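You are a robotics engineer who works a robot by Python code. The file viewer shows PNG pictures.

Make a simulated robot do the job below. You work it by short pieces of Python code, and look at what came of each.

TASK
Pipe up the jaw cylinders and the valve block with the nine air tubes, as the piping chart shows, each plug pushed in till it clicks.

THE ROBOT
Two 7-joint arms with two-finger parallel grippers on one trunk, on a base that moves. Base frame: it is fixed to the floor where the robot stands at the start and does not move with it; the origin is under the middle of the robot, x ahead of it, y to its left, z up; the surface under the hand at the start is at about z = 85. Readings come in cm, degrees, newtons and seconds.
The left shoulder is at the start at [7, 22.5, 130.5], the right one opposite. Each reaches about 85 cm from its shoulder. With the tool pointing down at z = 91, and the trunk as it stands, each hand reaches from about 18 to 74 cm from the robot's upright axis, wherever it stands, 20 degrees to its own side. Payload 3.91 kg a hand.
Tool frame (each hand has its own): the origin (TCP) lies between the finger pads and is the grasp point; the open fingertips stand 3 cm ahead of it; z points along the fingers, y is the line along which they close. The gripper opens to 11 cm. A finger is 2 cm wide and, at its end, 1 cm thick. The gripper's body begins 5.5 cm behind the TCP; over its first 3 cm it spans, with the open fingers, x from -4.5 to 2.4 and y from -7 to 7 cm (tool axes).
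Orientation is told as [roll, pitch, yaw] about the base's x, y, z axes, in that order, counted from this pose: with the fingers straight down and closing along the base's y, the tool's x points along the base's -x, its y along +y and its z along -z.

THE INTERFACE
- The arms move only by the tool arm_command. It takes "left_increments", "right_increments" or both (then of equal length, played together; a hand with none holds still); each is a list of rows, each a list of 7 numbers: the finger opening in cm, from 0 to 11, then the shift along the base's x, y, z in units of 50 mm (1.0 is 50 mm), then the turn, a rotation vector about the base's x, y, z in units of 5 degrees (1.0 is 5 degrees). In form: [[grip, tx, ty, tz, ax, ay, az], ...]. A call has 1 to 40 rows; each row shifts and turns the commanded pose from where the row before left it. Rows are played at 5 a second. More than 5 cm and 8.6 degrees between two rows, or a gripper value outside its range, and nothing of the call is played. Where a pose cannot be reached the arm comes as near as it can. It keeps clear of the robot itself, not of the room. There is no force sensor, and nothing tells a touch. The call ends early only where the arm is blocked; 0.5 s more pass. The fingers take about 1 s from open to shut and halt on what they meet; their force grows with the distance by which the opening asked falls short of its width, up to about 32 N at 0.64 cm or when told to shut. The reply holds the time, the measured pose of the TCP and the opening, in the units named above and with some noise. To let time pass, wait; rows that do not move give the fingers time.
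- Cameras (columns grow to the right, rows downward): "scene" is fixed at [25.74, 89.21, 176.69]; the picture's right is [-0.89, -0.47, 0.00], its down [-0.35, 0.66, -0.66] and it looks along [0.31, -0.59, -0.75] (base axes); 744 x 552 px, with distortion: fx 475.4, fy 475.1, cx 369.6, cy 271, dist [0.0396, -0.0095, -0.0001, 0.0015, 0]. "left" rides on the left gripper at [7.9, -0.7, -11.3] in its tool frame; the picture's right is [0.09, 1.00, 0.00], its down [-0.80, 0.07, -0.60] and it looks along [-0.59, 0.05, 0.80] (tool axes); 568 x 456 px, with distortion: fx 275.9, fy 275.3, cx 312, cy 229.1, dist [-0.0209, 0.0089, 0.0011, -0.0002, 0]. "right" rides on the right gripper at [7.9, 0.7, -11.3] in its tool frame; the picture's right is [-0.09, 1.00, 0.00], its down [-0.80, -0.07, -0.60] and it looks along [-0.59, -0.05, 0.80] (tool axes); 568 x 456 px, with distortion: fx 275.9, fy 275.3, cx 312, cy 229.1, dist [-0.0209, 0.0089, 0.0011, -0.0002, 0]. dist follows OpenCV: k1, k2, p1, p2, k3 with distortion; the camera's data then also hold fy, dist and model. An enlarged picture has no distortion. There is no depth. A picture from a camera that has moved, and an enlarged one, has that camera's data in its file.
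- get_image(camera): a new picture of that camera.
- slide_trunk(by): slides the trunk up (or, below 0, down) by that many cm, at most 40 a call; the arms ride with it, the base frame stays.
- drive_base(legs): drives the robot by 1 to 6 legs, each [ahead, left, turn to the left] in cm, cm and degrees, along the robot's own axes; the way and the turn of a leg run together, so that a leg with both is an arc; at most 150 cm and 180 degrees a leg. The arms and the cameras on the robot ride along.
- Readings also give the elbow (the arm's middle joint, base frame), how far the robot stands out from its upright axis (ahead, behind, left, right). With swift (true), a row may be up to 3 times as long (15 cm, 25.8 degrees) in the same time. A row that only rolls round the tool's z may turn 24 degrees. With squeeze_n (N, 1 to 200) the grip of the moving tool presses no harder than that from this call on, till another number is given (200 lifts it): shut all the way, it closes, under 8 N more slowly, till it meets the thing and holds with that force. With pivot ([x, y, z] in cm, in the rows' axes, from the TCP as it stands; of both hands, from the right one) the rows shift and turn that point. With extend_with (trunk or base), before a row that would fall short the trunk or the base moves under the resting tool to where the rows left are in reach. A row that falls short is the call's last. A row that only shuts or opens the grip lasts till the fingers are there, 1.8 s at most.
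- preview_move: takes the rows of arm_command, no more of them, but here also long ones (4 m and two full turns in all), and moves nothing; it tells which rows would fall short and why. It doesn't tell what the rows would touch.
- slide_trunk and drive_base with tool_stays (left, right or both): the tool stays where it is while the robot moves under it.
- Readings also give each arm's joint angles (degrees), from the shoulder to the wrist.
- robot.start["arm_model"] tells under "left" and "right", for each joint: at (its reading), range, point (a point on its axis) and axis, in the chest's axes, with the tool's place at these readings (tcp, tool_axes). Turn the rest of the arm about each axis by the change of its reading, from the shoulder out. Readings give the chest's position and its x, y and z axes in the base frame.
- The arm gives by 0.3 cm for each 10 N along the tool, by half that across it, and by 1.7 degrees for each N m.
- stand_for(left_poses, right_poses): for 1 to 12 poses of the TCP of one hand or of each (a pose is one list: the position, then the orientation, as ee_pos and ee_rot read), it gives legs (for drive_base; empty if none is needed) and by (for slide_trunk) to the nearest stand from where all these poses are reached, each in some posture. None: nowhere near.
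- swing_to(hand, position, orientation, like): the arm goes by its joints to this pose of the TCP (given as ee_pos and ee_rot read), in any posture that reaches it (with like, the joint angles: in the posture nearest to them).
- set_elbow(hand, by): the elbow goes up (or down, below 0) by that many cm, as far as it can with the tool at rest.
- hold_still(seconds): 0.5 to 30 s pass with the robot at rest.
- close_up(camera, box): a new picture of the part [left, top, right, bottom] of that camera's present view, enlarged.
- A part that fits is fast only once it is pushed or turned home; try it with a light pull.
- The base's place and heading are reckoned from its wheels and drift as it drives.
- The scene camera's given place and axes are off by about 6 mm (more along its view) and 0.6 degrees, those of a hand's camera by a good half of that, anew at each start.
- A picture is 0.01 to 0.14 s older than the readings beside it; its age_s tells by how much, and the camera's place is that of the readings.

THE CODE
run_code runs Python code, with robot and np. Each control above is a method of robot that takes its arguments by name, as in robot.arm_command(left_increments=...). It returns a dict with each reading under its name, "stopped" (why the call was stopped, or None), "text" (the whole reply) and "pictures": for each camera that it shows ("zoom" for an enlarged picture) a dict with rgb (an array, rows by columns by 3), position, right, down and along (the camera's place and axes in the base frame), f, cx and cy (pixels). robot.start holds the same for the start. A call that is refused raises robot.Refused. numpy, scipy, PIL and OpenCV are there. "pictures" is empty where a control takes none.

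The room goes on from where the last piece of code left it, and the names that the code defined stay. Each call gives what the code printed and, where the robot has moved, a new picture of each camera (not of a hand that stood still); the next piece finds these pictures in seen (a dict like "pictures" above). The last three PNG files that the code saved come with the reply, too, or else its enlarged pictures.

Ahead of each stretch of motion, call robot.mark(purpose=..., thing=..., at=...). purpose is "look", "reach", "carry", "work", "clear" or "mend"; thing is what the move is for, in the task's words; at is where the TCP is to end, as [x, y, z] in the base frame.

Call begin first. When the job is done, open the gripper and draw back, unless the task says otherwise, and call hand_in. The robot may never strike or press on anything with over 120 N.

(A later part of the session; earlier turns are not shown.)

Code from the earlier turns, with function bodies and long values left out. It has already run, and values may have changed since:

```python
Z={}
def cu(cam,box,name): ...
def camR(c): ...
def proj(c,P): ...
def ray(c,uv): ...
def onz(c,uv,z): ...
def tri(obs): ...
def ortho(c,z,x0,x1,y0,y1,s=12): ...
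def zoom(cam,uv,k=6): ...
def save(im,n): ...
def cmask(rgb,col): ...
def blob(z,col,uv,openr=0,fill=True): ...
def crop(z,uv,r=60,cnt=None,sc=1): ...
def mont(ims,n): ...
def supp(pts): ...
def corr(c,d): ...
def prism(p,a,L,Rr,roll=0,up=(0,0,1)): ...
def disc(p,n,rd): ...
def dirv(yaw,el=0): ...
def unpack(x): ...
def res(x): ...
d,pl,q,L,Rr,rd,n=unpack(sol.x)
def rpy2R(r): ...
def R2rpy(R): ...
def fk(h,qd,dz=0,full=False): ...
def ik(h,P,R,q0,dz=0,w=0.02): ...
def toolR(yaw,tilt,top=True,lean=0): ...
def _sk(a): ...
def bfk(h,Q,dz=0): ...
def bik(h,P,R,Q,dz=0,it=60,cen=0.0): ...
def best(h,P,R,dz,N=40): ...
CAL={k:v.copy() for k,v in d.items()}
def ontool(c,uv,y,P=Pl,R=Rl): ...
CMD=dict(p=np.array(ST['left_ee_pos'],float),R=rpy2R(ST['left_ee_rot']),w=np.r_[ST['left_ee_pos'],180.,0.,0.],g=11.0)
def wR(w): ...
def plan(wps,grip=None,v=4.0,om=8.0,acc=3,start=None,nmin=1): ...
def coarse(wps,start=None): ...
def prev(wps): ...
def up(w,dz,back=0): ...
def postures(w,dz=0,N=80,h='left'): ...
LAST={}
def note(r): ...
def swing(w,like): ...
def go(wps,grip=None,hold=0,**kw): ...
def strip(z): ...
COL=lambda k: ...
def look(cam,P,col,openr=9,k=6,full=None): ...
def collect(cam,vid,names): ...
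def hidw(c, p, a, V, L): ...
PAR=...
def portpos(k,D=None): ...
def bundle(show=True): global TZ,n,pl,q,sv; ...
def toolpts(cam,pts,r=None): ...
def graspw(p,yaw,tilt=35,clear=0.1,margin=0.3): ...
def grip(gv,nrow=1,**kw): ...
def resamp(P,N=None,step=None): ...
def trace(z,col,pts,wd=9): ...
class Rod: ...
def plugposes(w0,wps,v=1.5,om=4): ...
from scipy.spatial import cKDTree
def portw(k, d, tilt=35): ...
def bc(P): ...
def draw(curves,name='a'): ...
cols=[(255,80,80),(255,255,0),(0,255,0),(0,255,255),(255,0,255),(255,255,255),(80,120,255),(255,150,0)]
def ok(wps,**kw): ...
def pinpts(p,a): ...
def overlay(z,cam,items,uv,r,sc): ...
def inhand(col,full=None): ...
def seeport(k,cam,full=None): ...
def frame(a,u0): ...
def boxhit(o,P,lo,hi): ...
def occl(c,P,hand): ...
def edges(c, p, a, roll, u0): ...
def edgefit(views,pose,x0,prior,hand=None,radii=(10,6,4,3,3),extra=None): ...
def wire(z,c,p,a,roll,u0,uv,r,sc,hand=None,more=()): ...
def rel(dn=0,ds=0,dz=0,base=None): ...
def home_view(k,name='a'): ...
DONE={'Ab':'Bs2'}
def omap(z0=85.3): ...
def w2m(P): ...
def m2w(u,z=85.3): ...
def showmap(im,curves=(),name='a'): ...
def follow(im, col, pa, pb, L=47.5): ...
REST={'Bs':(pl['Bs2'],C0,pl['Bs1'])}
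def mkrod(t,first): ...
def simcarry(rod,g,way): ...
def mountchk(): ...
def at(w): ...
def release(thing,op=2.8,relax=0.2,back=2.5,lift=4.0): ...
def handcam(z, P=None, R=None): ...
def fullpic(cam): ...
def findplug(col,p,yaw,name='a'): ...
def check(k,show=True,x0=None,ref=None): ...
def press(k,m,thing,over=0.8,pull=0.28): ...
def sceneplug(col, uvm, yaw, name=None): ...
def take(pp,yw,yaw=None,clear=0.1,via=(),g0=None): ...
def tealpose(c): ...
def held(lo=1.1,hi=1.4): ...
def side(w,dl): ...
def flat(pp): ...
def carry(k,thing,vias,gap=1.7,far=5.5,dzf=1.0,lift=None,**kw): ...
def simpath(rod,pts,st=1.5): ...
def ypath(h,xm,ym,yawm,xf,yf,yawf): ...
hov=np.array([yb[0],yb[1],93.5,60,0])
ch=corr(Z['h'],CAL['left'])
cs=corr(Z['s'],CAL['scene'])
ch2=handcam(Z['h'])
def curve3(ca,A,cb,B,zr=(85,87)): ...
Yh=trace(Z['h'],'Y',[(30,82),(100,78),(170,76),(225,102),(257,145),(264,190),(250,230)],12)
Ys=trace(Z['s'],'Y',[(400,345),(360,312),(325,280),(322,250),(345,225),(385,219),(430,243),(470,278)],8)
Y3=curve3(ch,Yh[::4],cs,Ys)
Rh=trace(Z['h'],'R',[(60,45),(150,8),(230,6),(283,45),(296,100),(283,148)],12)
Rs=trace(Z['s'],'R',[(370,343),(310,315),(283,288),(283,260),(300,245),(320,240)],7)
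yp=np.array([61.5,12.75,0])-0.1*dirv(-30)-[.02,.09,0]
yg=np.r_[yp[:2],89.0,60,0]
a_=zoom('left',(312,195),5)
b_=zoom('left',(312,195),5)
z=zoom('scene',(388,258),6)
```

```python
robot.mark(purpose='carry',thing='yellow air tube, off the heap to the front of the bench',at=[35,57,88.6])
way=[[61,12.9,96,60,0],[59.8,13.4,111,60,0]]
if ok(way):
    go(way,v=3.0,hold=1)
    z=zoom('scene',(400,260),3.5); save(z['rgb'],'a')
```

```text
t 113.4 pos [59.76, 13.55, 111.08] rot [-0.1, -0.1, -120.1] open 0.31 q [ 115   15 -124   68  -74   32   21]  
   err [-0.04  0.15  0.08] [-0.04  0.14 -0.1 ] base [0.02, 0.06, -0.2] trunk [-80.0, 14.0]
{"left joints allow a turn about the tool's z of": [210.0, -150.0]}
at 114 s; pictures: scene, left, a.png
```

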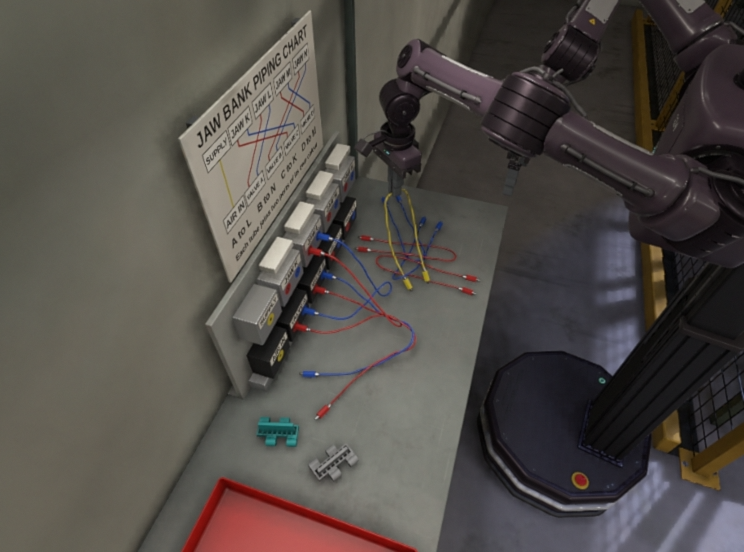

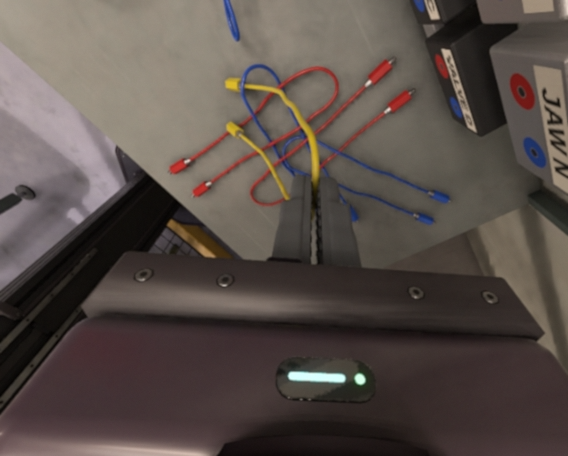

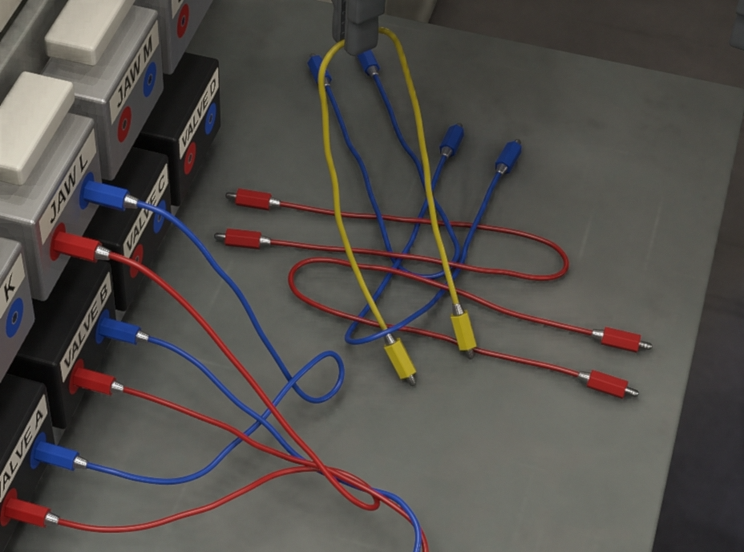

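```python
way=[[62,13,118.5,60,0]]
if ok(way):
    go(way,v=2.0,hold=1)
    z=zoom('scene',(405,255),5); save(z['rgb'],'a')
```

```text
t 115.9 pos [62.05, 13.07, 118.48] rot [-0.1, -0.1, -120.1] open 0.31 q [ 123    4 -136   56  -74   50   15]  
   err [ 0.05  0.07 -0.02] [-0.04  0.14 -0.1 ] base [0.02, 0.06, -0.2] trunk [-80.0, 14.0]
{"left joints allow a turn about the tool's z of": [200.0, -160.0]}
at 117 s; pictures: scene, left, a.png
```

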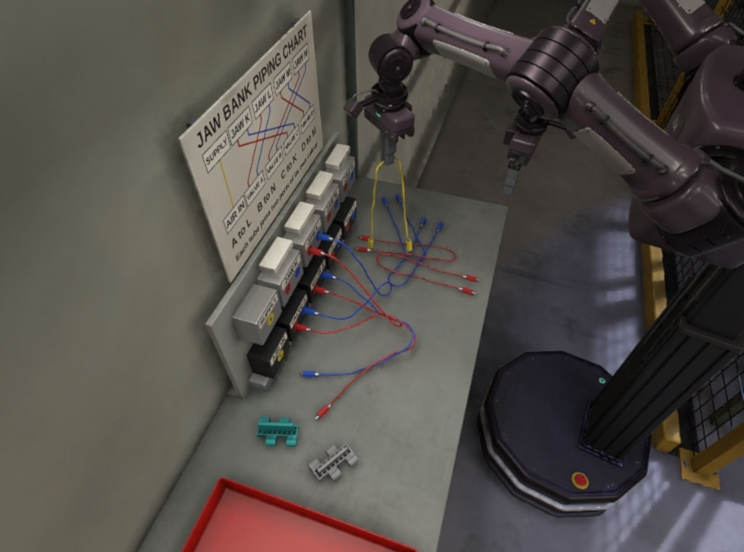

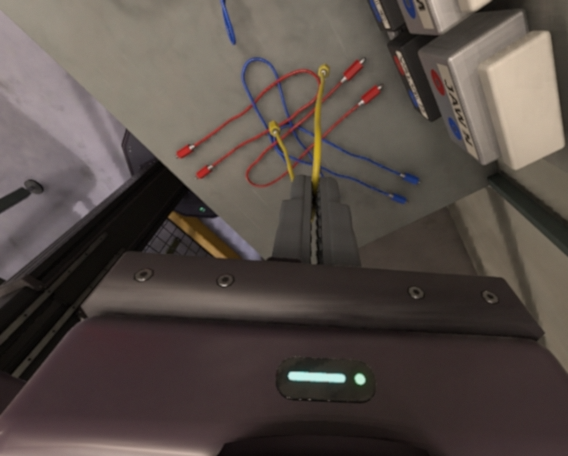

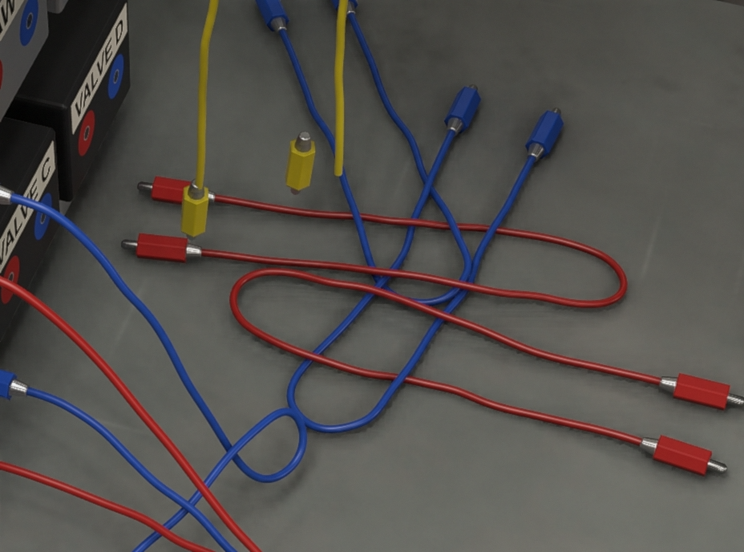

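```python
z=zoom('scene',(392,215),5); save(z['rgb'],'a')
def bw(d,s,h): return n*(PAR['geo'][5]-d)+sv*s+[0,0,85+h]
lay=[np.r_[bw(24,13,33.5),120,0,0],np.r_[bw(31.3,19,31),185,0,0],np.r_[bw(31.5,26,25.5),189,0,8],np.r_[bw(31.5,37,17),189,0,20],np.r_[bw(31.5,45.5,7),189,0,28]]
print(np.round(lay,1)); print(ok(lay))
for yaw,tl in ((190,35),(178,35),(178,32)):
    g=graspw(pl['Ra2'][0],yaw,tl); print(yaw,tl,ok(lay+[up(lay[-1],8),[42,25,101,185,20],up(g,4.5),g]))
```

```text
[[ 47.5  20.7 118.5 120.    0.    0. ]
 [ 39.4  25.5 116.  185.    0.    0. ]
 [ 38.1  32.4 110.5 189.    0.    8. ]
 [ 36.3  43.2 102.  189.    0.   20. ]
 [ 35.   51.6  92.  189.    0.   28. ]]
left hand would fall short: row 21, 22, 23 (row 21: joint 3, 5 at its end (1 is at the shoulder); short by 4.0 cm and 4.0 degrees; another posture of the arm reaches the last pose; with extend_with the robot looks for a place from which the rows are in reach)
False
left hand would fall short: row 8, 9, 10, 11, 12 (row 8: joint 3, 5 at its end (1 is at the shoulder); short by 5.4 cm and 5.0 degrees; another posture of the arm reaches the last pose; with extend_with the robot looks for a place from which the rows are in reach)
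190 35 False
left hand would fall short: row 8, 9, 10, 11, 12 (row 8: joint 3, 5 at its end (1 is at the shoulder); short by 5.4 cm and 5.0 degrees; another posture of the arm reaches the last pose; with extend_with the robot looks for a place from which the rows are in reach)
178 35 False
left hand would fall short: row 8, 9, 10, 11, 12 (row 8: joint 3, 5 at its end (1 is at the shoulder); short by 5.4 cm and 5.0 degrees; another posture of the arm reaches the last pose; with extend_with the robot looks for a place from which the rows are in reach)
178 32 False
at 119 s; pictures: scene, a.png
```

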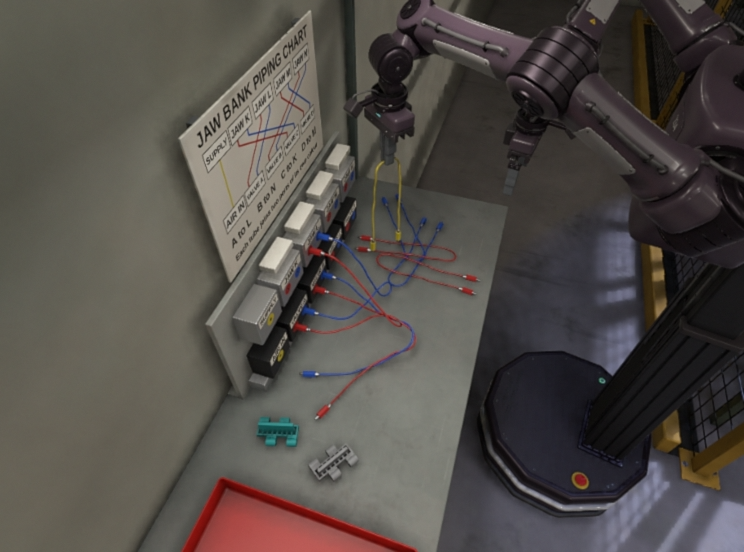

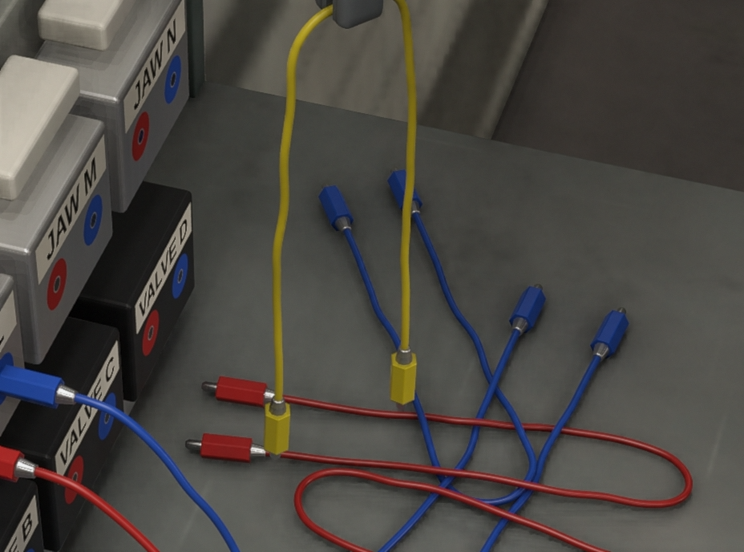

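```python
def mklay(tl,ln): return [np.r_[bw(24,13,33.5),120,tl*.5,0],np.r_[bw(31.3,19,31),185,tl,0],np.r_[bw(31.5,26,25.5),189,tl,ln*.3],np.r_[bw(31.5,37,17),189,tl,ln*.7],np.r_[bw(31.5,45,8),189,tl,ln]]
for tl,ln in ((0,0),(0,10),(-10,0),(-10,12),(-15,20)):
    print(tl,ln,ok(mklay(tl,ln)))
```

```text
left hand would fall short: row 21, 22, 23 (row 21: joint 3, 5 at its end (1 is at the shoulder); short by 1.7 cm and 0.0 degrees; another posture of the arm reaches the last pose; with extend_with the robot looks for a place from which the rows are in reach)
0 0 False
left hand would fall short: row 21, 22, 23 (row 21: joint 3, 5 at its end (1 is at the shoulder); short by 2.0 cm and 1.0 degrees; another posture of the arm reaches the last pose; with extend_with the robot looks for a place from which the rows are in reach)
0 10 False
left hand would fall short: row 21, 22, 23, 24, 25 (row 21: joint 3, 5 at its end (1 is at the shoulder); short by 4.0 cm and 0.0 degrees; another posture of the arm reaches the last pose; with extend_with the robot looks for a place from which the rows are in reach)
-10 0 False
left hand would fall short: row 20, 21, 22, 23, 24, 25 (row 20: joint 3, 5 at its end (1 is at the shoulder); short by 1.1 cm and 0.0 degrees; another posture of the arm reaches the last pose; with extend_with the robot looks for a place from which the rows are in reach)
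-10 12 False
left hand would fall short: row 20, 21, 22, 23, 24, 25 (row 20: joint 3, 5 at its end (1 is at the shoulder); short by 2.8 cm and 2.0 degrees; another posture of the arm reaches the last pose; with extend_with the robot looks for a place from which the rows are in reach)
-15 20 False
at 119 s; pictures: scene
```

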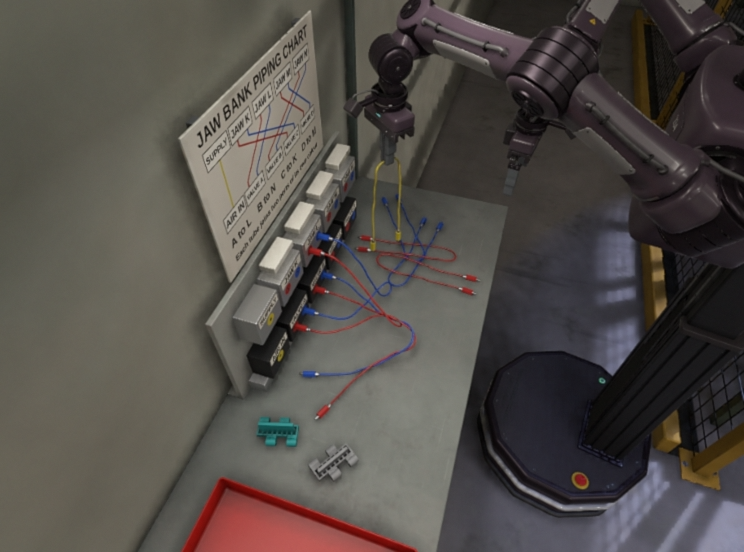

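```python
def mklay(tl,ln): return [np.r_[bw(23,13,32.3),120,tl*.5,0],np.r_[bw(29,18,29),172,tl,0],np.r_[bw(31.5,27,22.5),187,tl,ln*.3],np.r_[bw(32,38,15),189,tl,ln*.7],np.r_[bw(32,46.5,7.5),189,tl,ln]]
for tl,ln in ((0,0),(0,25),(10,20)):
    print(tl,ln,ok(mklay(tl,ln)))
lay=mklay(0,25)
for yaw,tl in ((190,35),(178,35),(178,32)):
    g=graspw(pl['Ra2'][0],yaw,tl); print(yaw,tl,ok(lay+[up(lay[-1],7),[42,25,100,185,20],up(g,4.5),g]))
```

```text
left hand would fall short: row 21 (row 21: joint 3, 5 at its end (1 is at the shoulder); short by 1.1 cm and 0.0 degrees; another posture of the arm reaches the last pose; with extend_with the robot looks for a place from which the rows are in reach)
0 0 False
0 25 True
10 20 True
190 35 True
178 35 True
178 32 True
at 119 s; pictures: scene
```

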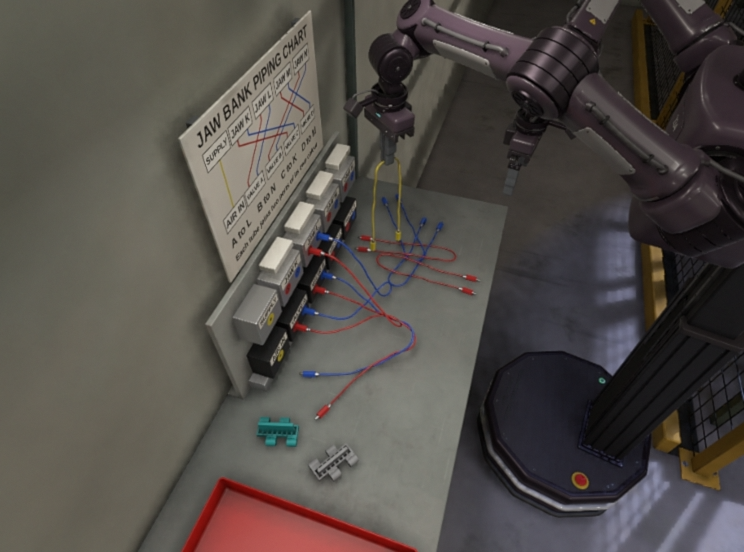

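```python
lay=[[54.5,14.8,119,88,0,0]]+mklay(0,25); lay[1][2]=117.8
robot.mark(purpose='carry',thing='yellow air tube, off the heap to the front of the bench',at=at(lay[-1]))
if ok(lay):
    go(lay,v=3.0,om=7.5,acc=4,hold=1); OM=omap(); showmap(OM)
```

```text
t 126.7 pos [34.54, 52.72, 92.54] rot [-24.8, 0.1, 9.1] open 0.31 q [ 103   91 -129   80  -65   29   89]  
   err [0.18 0.17 0.04] [0.18 0.13 0.1 ] base [0.02, 0.06, -0.2] trunk [-80.0, 14.0]
{"left joints allow a turn about the tool's z of": [260.0, -80.0]}
at 127 s; pictures: scene, left, a.png
```

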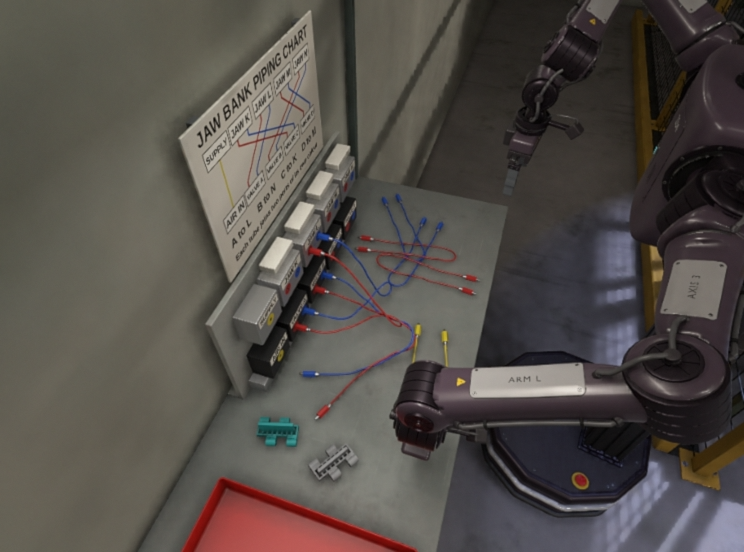

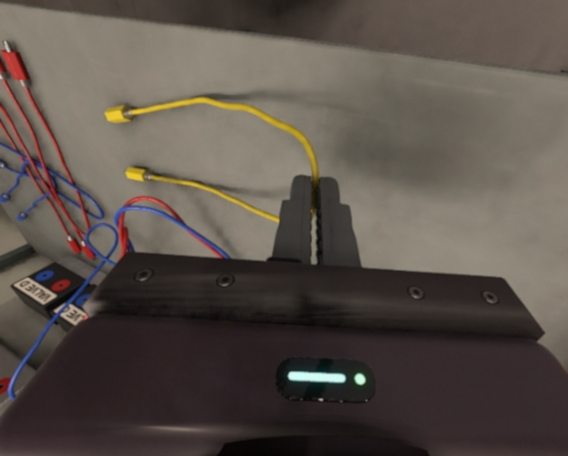

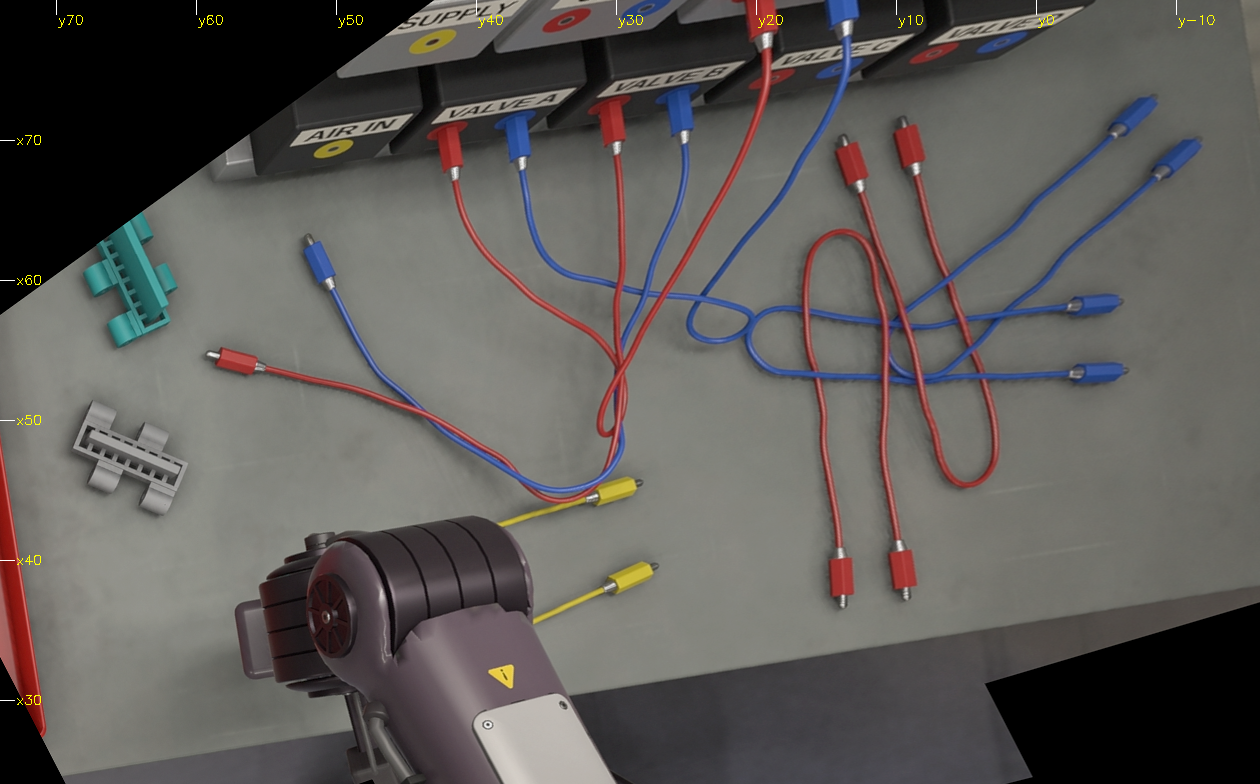

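```python
w=np.r_[bw(33,53.5,4.6),189,0,22]; print(w)
robot.mark(purpose='carry',thing='yellow air tube, off the heap to the front of the bench',at=at(w))
if ok([w]):
    go([w],v=2.0,acc=2)
    robot.mark(purpose='clear',thing='yellow air tube',at=at(up(w,7)))
    e=dict(CMD); e['g']=3.1; rows,e2,_=plan([np.r_[w[:3]+[0,1,7],189,3,14]],start=e,v=3,acc=2)
    r=robot.arm_command(left_increments=[[3.1,0,0,0,0,0,0]]+rows,squeeze_n=200); CMD.update(e2); note(r)
    g=graspw(pl['Ra2'][0],184); way=[[39,30,101,186,20],up(g,4.5)]
    print(ok(way+[g]), ok(way+[g,up(g,4),[46,12,102,120,35],[56,18,99,45,35],portw('Cr',5),portw('Cr',-1)]))
```

```text
[ 32.274  59.302  89.6   189.      0.     22.   ]
t 128.2 pos [32.4, 59.4, 89.69] rot [-22.0, 0.1, 9.0] open 0.31 q [  94   86 -130   66  -60   36   81]  
   err [0.13 0.1  0.09] [-0.02  0.1   0.  ] base [0.02, 0.06, -0.2] trunk [-80.0, 14.0]
{"left joints allow a turn about the tool's z of": [250.0, -90.0]}
t 130.1 pos [32.29, 60.5, 96.67] rot [-14.0, 2.9, 8.2] open 3.1 q [ 104   91 -119   70  -81   18   77]  
   err [0.02 0.2  0.07] [ 0.02 -0.01 -0.07] base [0.02, 0.06, -0.2] trunk [-79.9, 14.1]
{"left joints allow a turn about the tool's z of": [240.0, -90.0]}
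left hand would fall short: row 12, 13, 14, 15, 16, 17 (row 12: joint 1, 2 at its end (1 is at the shoulder); short by 2.8 cm and 2.0 degrees; another posture of the arm reaches the last pose; with extend_with the robot looks for a place from which the rows are in reach)
left hand would fall short: row 5, 6, 7, 8, 9, 10, 11, 12, 13, 14, 15, 16 (row 5: joint 1, 2 at its end (1 is at the shoulder); short by 4.1 cm and 3.0 degrees; another posture of the arm reaches the last pose; with extend_with the robot looks for a place from which the rows are in reach)
False False
at 130 s; pictures: scene, left
```

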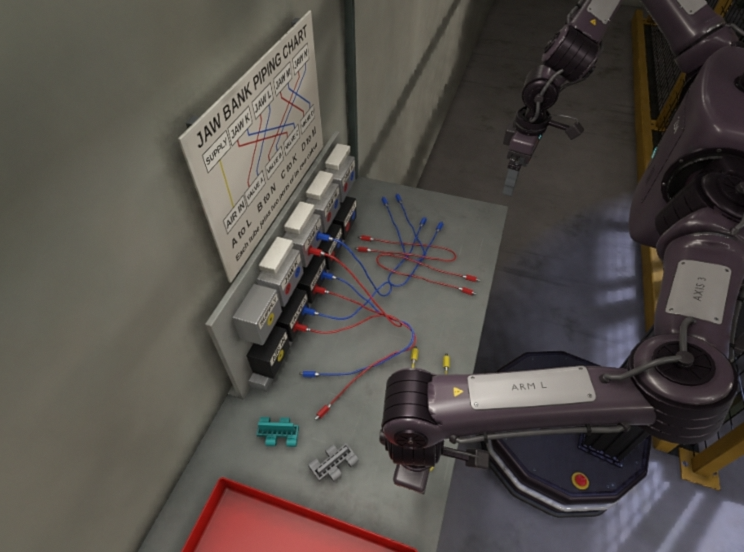

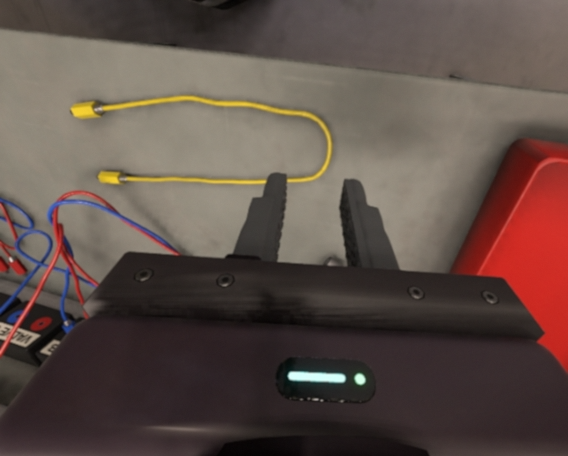

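```python
hov=up(g,4.5); o=postures(hov); print(); postures(g)
def swingchk(qt,dz=0):
    q0=np.array(LAST['left_joint angles']); Q=q0+(np.array(qt)-q0)*np.linspace(0,1,9)[:,None]; P,R,pts,_=bfk('left',Q,dz)
    for p,r,pt in zip(P,R,pts): print(np.round(p),np.round(r[:,2],2),'cam',np.round(p+r@[9,0,-13]),'wr',np.round(pt[5]),'el',np.round(pt[3]))
Q,e,mg,_=bik('left',hov[:3],wR(hov),[[82,17,-112,68,-80,28,142]],cen=0.1); print(Q,e,mg); swingchk(Q[0])
for via in ([42,45,99,186,10],[46,40,98,186,10],[44,30,98,186,25]):
    print(via,ok([via,hov,g]))
```

```text
[  86   15 -116   71  -82   35  145] 2 [ 36.  28. 128.]

[  80   12 -116   63  -81   32  142] 3 [ 36.  27. 125.]
[[  86.32    14.509 -115.897   70.816  -82.479   35.378  145.444]] [0.] [1.521]
[32. 60. 97.] [-0.01 -0.25 -0.97] cam [ 23.  62. 110.] wr [ 32.  65. 115.] el [  8.  53. 130.]
[37. 56. 98.] [-0.07 -0.24 -0.97] cam [ 29.  58. 111.] wr [ 38.  61. 116.] el [ 13.  52. 131.]
[41. 51. 98.] [-0.14 -0.23 -0.96] cam [ 34.  53. 112.] wr [ 44.  56. 116.] el [ 18.  51. 131.]
[44. 45. 97.] [-0.21 -0.22 -0.95] cam [ 38.  47. 112.] wr [ 48.  49. 115.] el [ 22.  48. 132.]
[46. 39. 97.] [-0.28 -0.2  -0.94] cam [ 41.  40. 112.] wr [ 52.  42. 114.] el [ 27.  45. 131.]
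[47. 31. 96.] [-0.36 -0.18 -0.92] cam [ 43.  33. 111.] wr [ 54.  35. 113.] el [ 30.  42. 131.]
[46. 24. 94.] [-0.43 -0.14 -0.89] cam [ 44.  25. 110.] wr [ 55.  27. 111.] el [ 33.  38. 130.]
[44. 17. 93.] [-0.51 -0.1  -0.86] cam [ 43.  18. 109.] wr [ 54.  19. 110.] el [ 35.  33. 129.]
[41. 10. 93.] [-0.57 -0.04 -0.82] cam [ 41.  10. 108.] wr [ 52.  11. 108.] el [ 36.  28. 128.]
[42, 45, 99, 186, 10] True
[46, 40, 98, 186, 10] True
[44, 30, 98, 186, 25] True
at 130 s; pictures: scene
```

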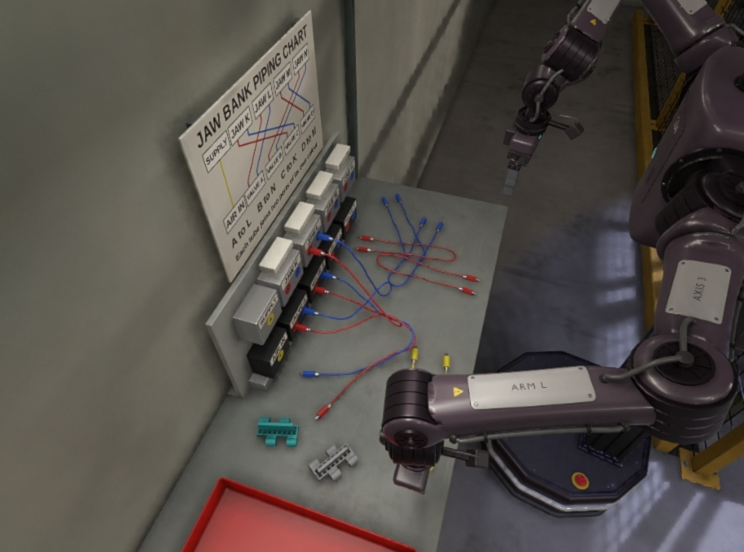

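```python
robot.mark(purpose='reach',thing='third red air tube, first plug',at=at(g))
way=[[43,42,98.5,186,12],[43,22,96,184,30],hov]
if ok(way+[g]):
    go(way,hold=1); pp,yw,cost=findplug('R',pl['Ra2'][0],190); pp=flat(pp); yw=yw%360
    REST['Ra']=(pl['Ra1'],REST['Ra'][1],(pl['Ra2'][0],190.)); cur=[]
    for v_,c in zip([[[45,12,100,125,35],[56,18,99,50,35]],[[44,10,108,125,35],[55,17,103,45,35]],[[48,6,100,130,35],[58,14,99,55,35]],[[42,15,102,110,35],[53,20,100,30,35]]],cols):
        r_=simcarry(mkrod('Ra',1),g,[up(g,4)]+v_+[up(portw('Cr',5.5),1),portw('Cr',0)]); print(v_,r_.free()); cur.append((r_.X.copy(),c))
    showmap(OM,cur,'b')
```

```text
t 134.4 pos [40.85, 10.15, 92.62] rot [0.1, 35.0, 4.0] open 3.1 q [  91   14 -123   75  -75   40  150]  
   err [ 0.03  0.2  -0.01] [ 0.08  0.01 -0.06] base [0.02, 0.06, -0.2] trunk [-79.9, 14.1]
{"left joints allow a turn about the tool's z of": [340.0, -20.0]}
plug [39.39  9.69 85.68] yaw 188.4 moved [ 0.11 -0.15  0.12] cost 2.1
[[45, 12, 100, 125, 35], [56, 18, 99, 50, 35]] (array([38.8, 14.4, 85.5]), 179, 3)
[[44, 10, 108, 125, 35], [55, 17, 103, 45, 35]] (array([37.6, 15.5, 85.5]), 169, 3)
[[48, 6, 100, 130, 35], [58, 14, 99, 55, 35]] (array([39.7, 14.2, 85.5]), 174, 3)
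[[42, 15, 102, 110, 35], [53, 20, 100, 30, 35]] (array([37.2, 15.3, 85.5]), 175, 3)
at 134 s; pictures: scene, left, a.png, b.png
```

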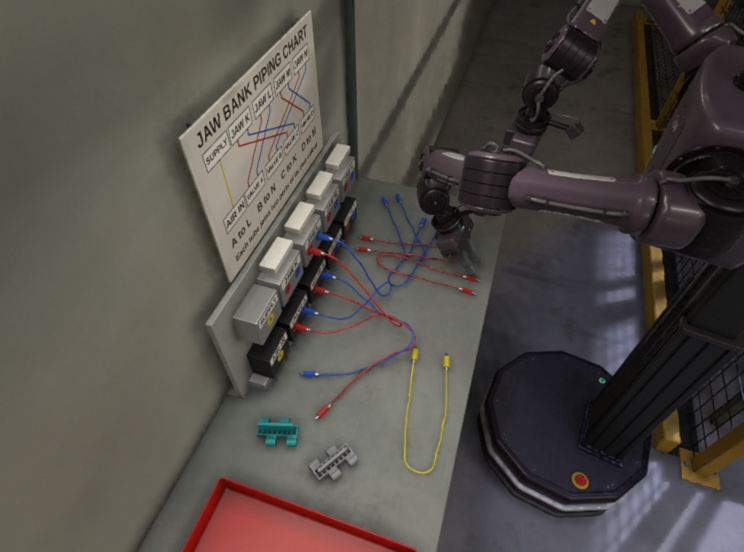

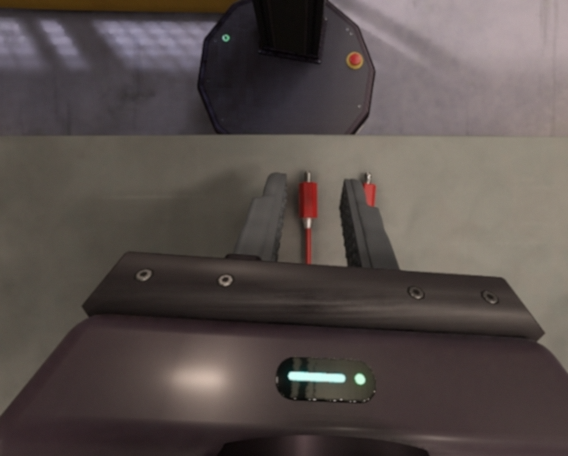

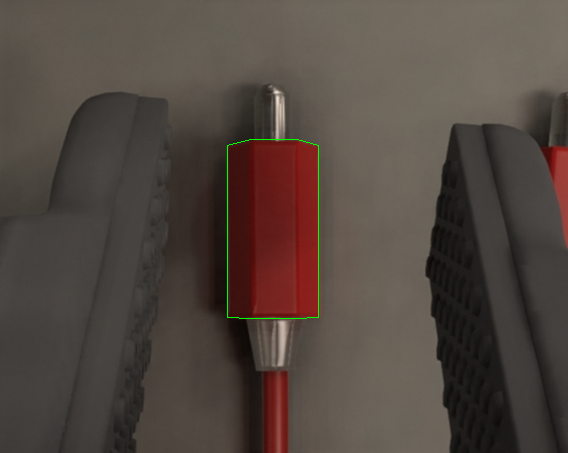

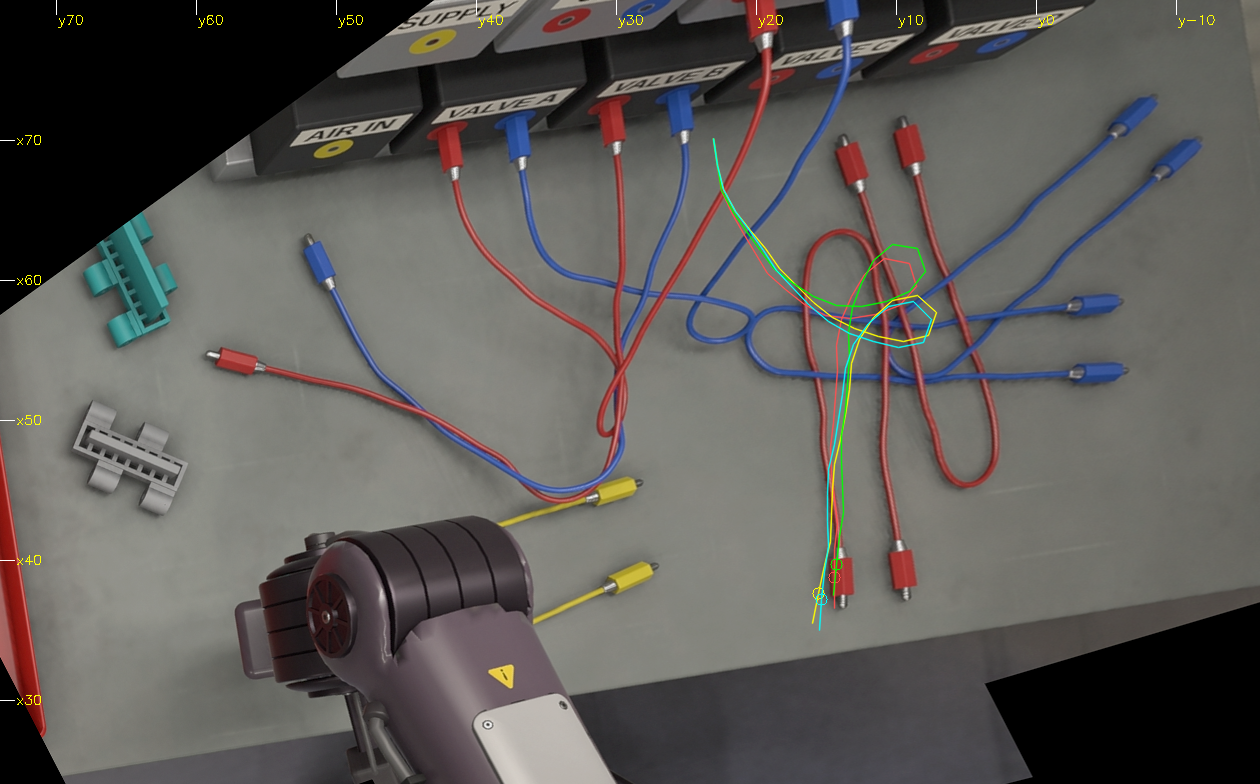

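```python
g=take(pp,yw,yaw=186,clear=0.12)
if held():
    m=carry('Cr','third red air tube, first plug to VALVE C red',[[46,10,100,128,35],[56.5,16,99,50,35]],gap=1.8,far=5,dzf=0.8)
    z=zoom('scene',(385,270),3.5); save(z['rgb'],'b')
```

```text
t 136.5 pos [41.09, 10.09, 88.15] rot [-0.1, 35.2, 6.3] open 1.24 q [  85   12 -124   68  -73   39  149]  
   err [ 0.13  0.21 -0.  ] [-0.1   0.19  0.36] base [0.02, 0.06, -0.2] trunk [-79.9, 14.1]
{"left joints allow a turn about the tool's z of": [340.0, -30.0]}
left hand would fall short: row 14 (row 14: the arm would meet the other arm; short by 0.5 cm and 3.0 degrees; another posture of the arm reaches the last pose; with extend_with the robot looks for a place from which the rows are in reach)
at 137 s; pictures: scene, left, a.png, b.png
```

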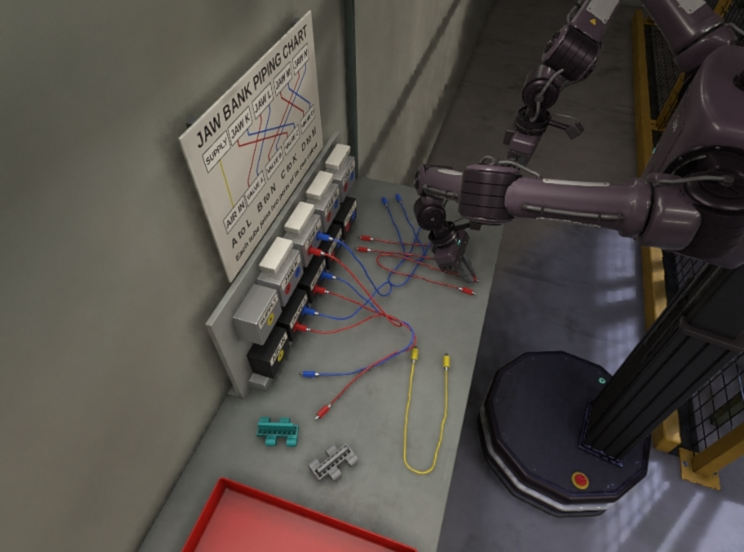

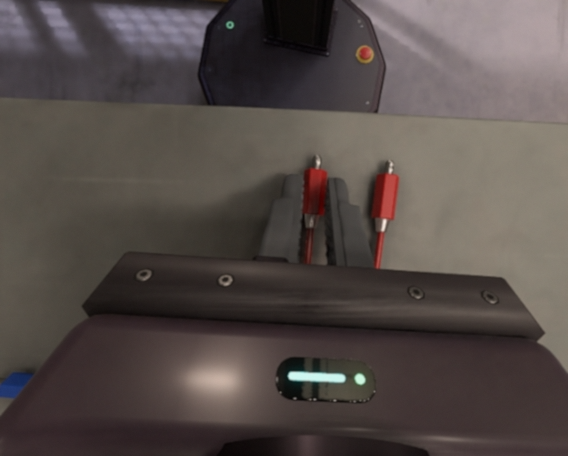

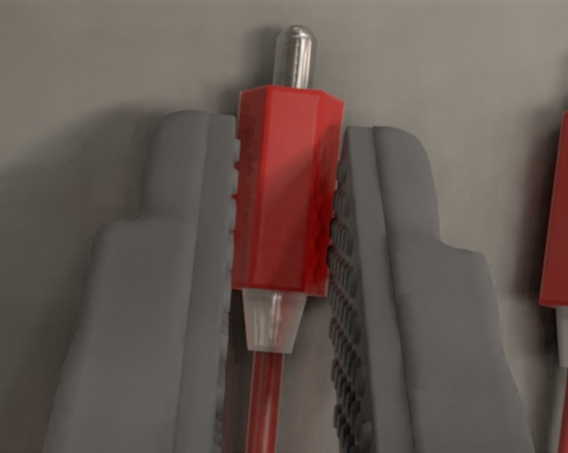

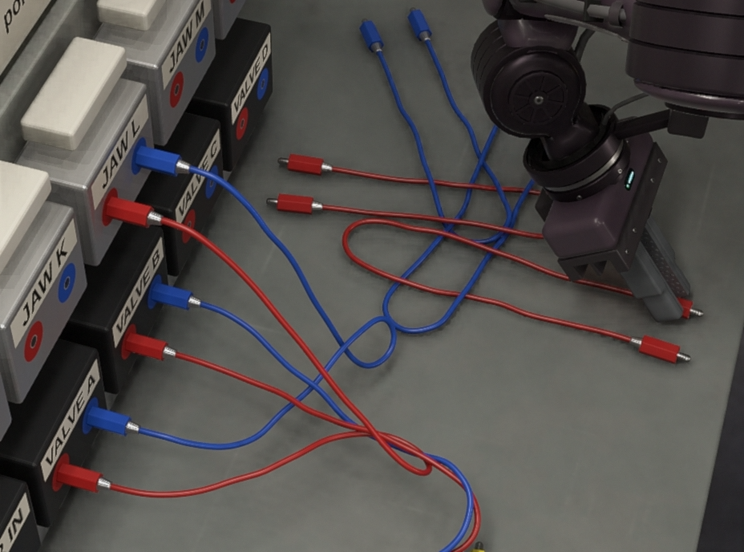

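```python
m=carry('Cr','third red air tube, first plug to VALVE C red',[[47,15,99,132,35],[56.5,18.5,98.5,52,35]],gap=1.8,far=5,dzf=0.8)
z=zoom('scene',(385,270),3.5); save(z['rgb'],'b')
```

```text
t 143.1 pos [66.85, 22.56, 93.37] rot [-0.1, 34.9, -170.7] open 1.24 q [  93   31 -125   77  -38  -20  -35]  
   err [ 0.02  0.02 -0.1 ] [0.06 0.11 0.31] base [0.02, 0.06, -0.2] trunk [-79.9, 14.1]
{"left joints allow a turn about the tool's z of": [150.0, -360.0]}
hand shift [0.07 0.15] scene port px [-139.2  -33.7]
in hand [fwd,left,up,yaw,pitch,roll] [ 0.07 -0.04 -0.1   0.04  1.52  3.63] alts [(-0.04, -43), (-0.04, -41), (-0.04, -43), (-0.04, -41)]
tip-port [n,s,z] [-0.75  0.11 -0.09] shoulder gap 1.65 axis yaw,el 0.0 1.5
at 143 s; pictures: scene, left, a.png, b.png
```

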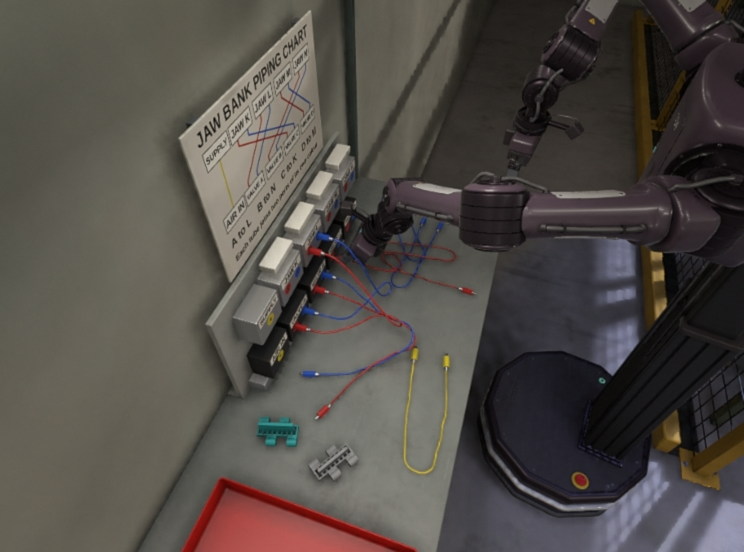

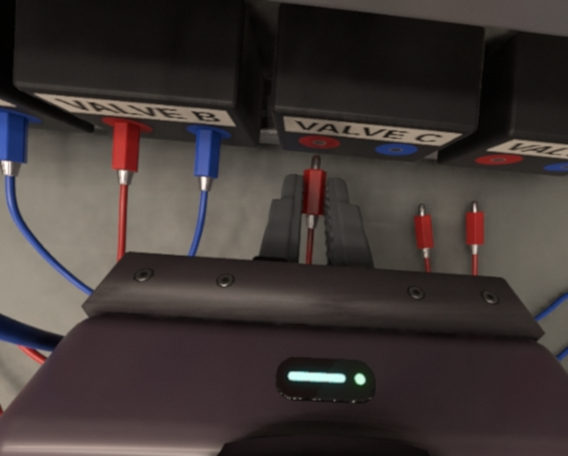

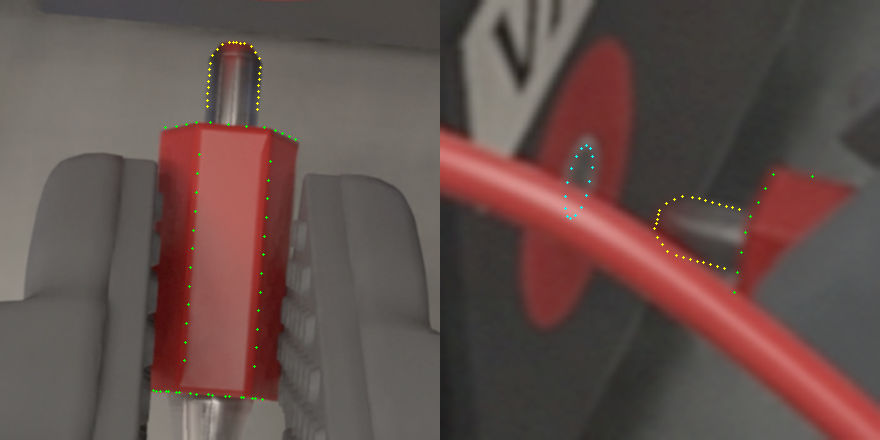

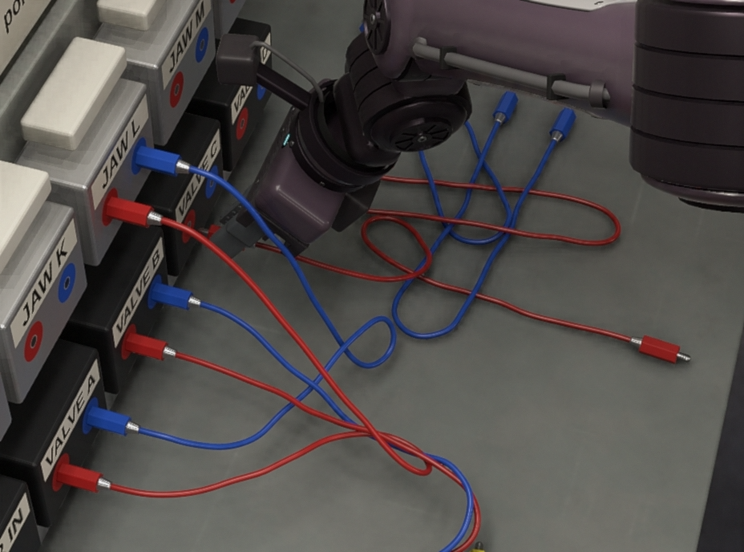

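```python
press('Cr',m,'red plug into VALVE C red',over=0.85)
pl['Ra1']=sceneplug('R',[38.7,14.1],185)
OM=omap(); showmap(OM,name='b')
```

```text
t 145.0 pos [68.68, 22.97, 93.67] rot [-0.3, 34.0, -170.9] open 1.24 q [  92   28 -124   70  -39  -16  -37]  
   err [-0.64  0.15  0.11] [0.09 1.03 0.22] base [0.0, 0.06, -0.2] trunk [-80.4, 13.6]
{"left joints allow a turn about the tool's z of": [150.0, -360.0]}
lag under push 0.61 chest x 0.24
t 146.1 pos [68.63, 22.96, 93.62] rot [-0.1, 35.1, -170.7] open 1.24 q [  92   30 -124   72  -38  -18  -36]  
   err [0.42 0.31 0.06] [ 0.1  -0.09  0.31] base [0.05, 0.06, -0.2] trunk [-80.4, 13.6]
{"left joints allow a turn about the tool's z of": [150.0, -360.0]}
lag under pull -0.47 chest x 0.86
scene plug [38.77 14.16 85.56] 183.8 cost 3.0 d,s [-33.667   7.901]
at 146 s; pictures: scene, left, a.png, b.png
```

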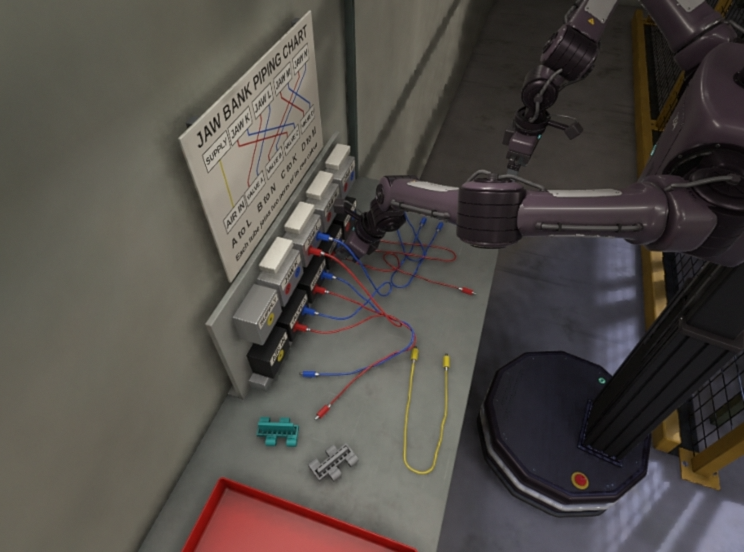

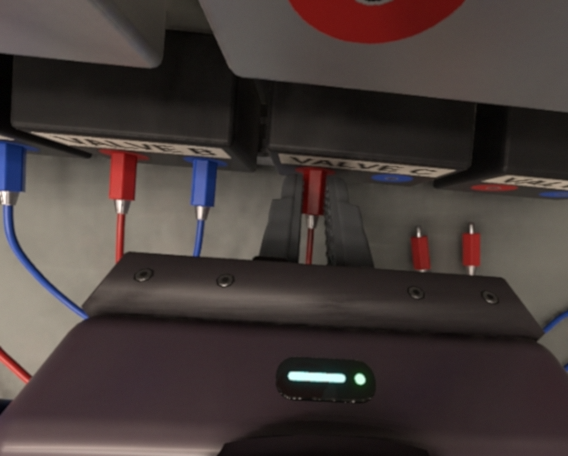

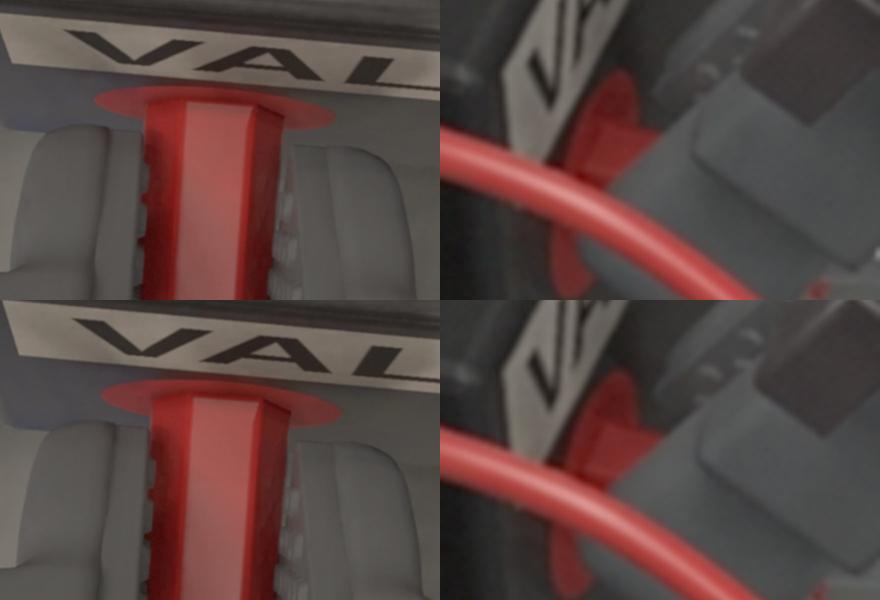

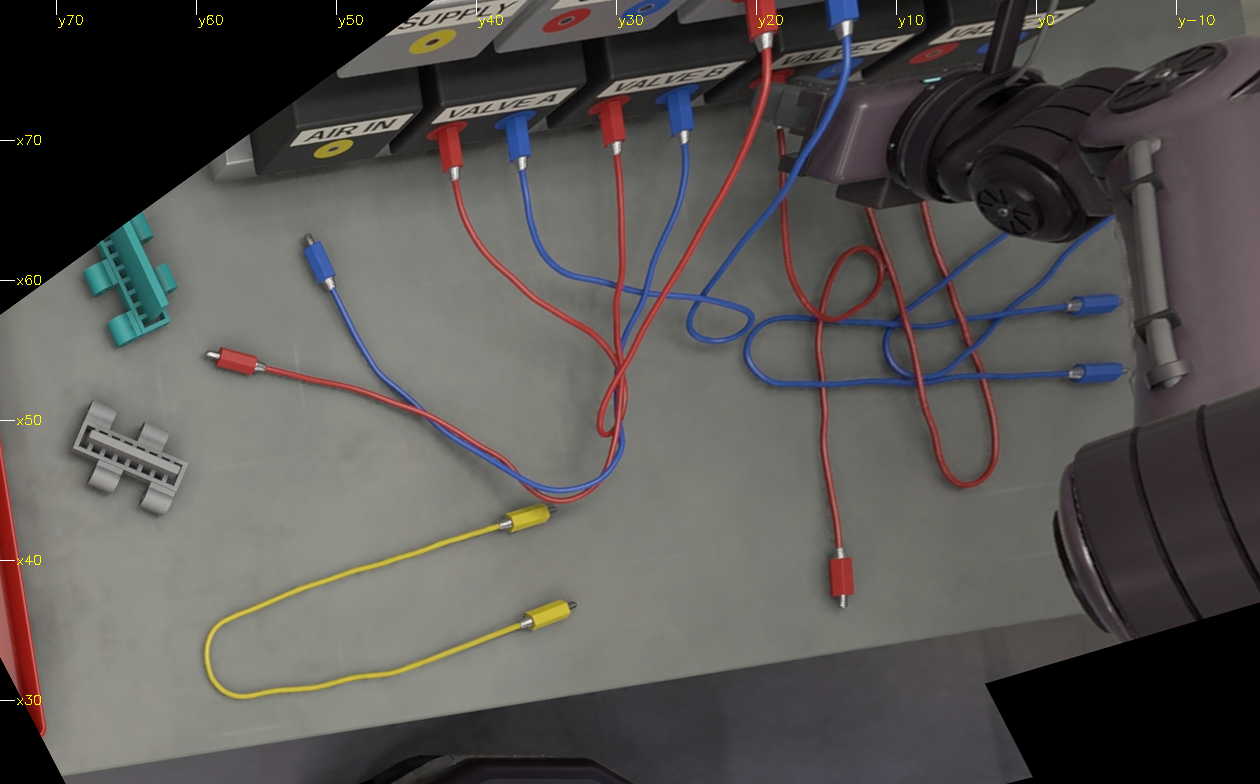

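```python
DONE['Cr']='Ra2'
g=graspw(pl['Ra1'][0],181); hov=up(g,4.5)
way=[[57,18.5,100,50,35],[46.5,16,98.5,132,35],hov]
if ok([rel(-2.5,-0.5,4)]+way+[g]):
    release('red plug in VALVE C red',relax=0.35)
    robot.mark(purpose='reach',thing='third red air tube, second plug',at=at(g))
    if ok(way+[g]):
        go(way,grip=3.1,hold=1); pp,yw,cost=findplug('R',pl['Ra1'][0],184); pp=flat(pp); yw=yw%360
```

```text
t 147.7 pos [66.24, 22.42, 97.52] rot [0.0, 35.0, -171.1] open 2.85 q [  97   34 -123   83  -43  -20  -34]  
   err [ 0.15  0.11 -0.04] [ 0.    0.   -0.15] base [0.02, 0.06, -0.2] trunk [-80.4, 13.6]
{"left joints allow a turn about the tool's z of": [150.0, -360.0]}
t 153.4 pos [40.4, 14.27, 92.61] rot [0.2, 35.3, 1.1] open 3.05 q [  94   18 -128   79  -73   41  146]  
   err [ 0.09  0.08 -0.02] [ 0.16  0.3  -0.02] base [0.02, 0.06, -0.2] trunk [-80.4, 13.6]
{"left joints allow a turn about the tool's z of": [330.0, -30.0]}
plug [38.8  14.01 85.54] yaw 183.1 moved [ 0.03 -0.15 -0.02] cost 2.4
at 153 s; pictures: scene, left, a.png
```

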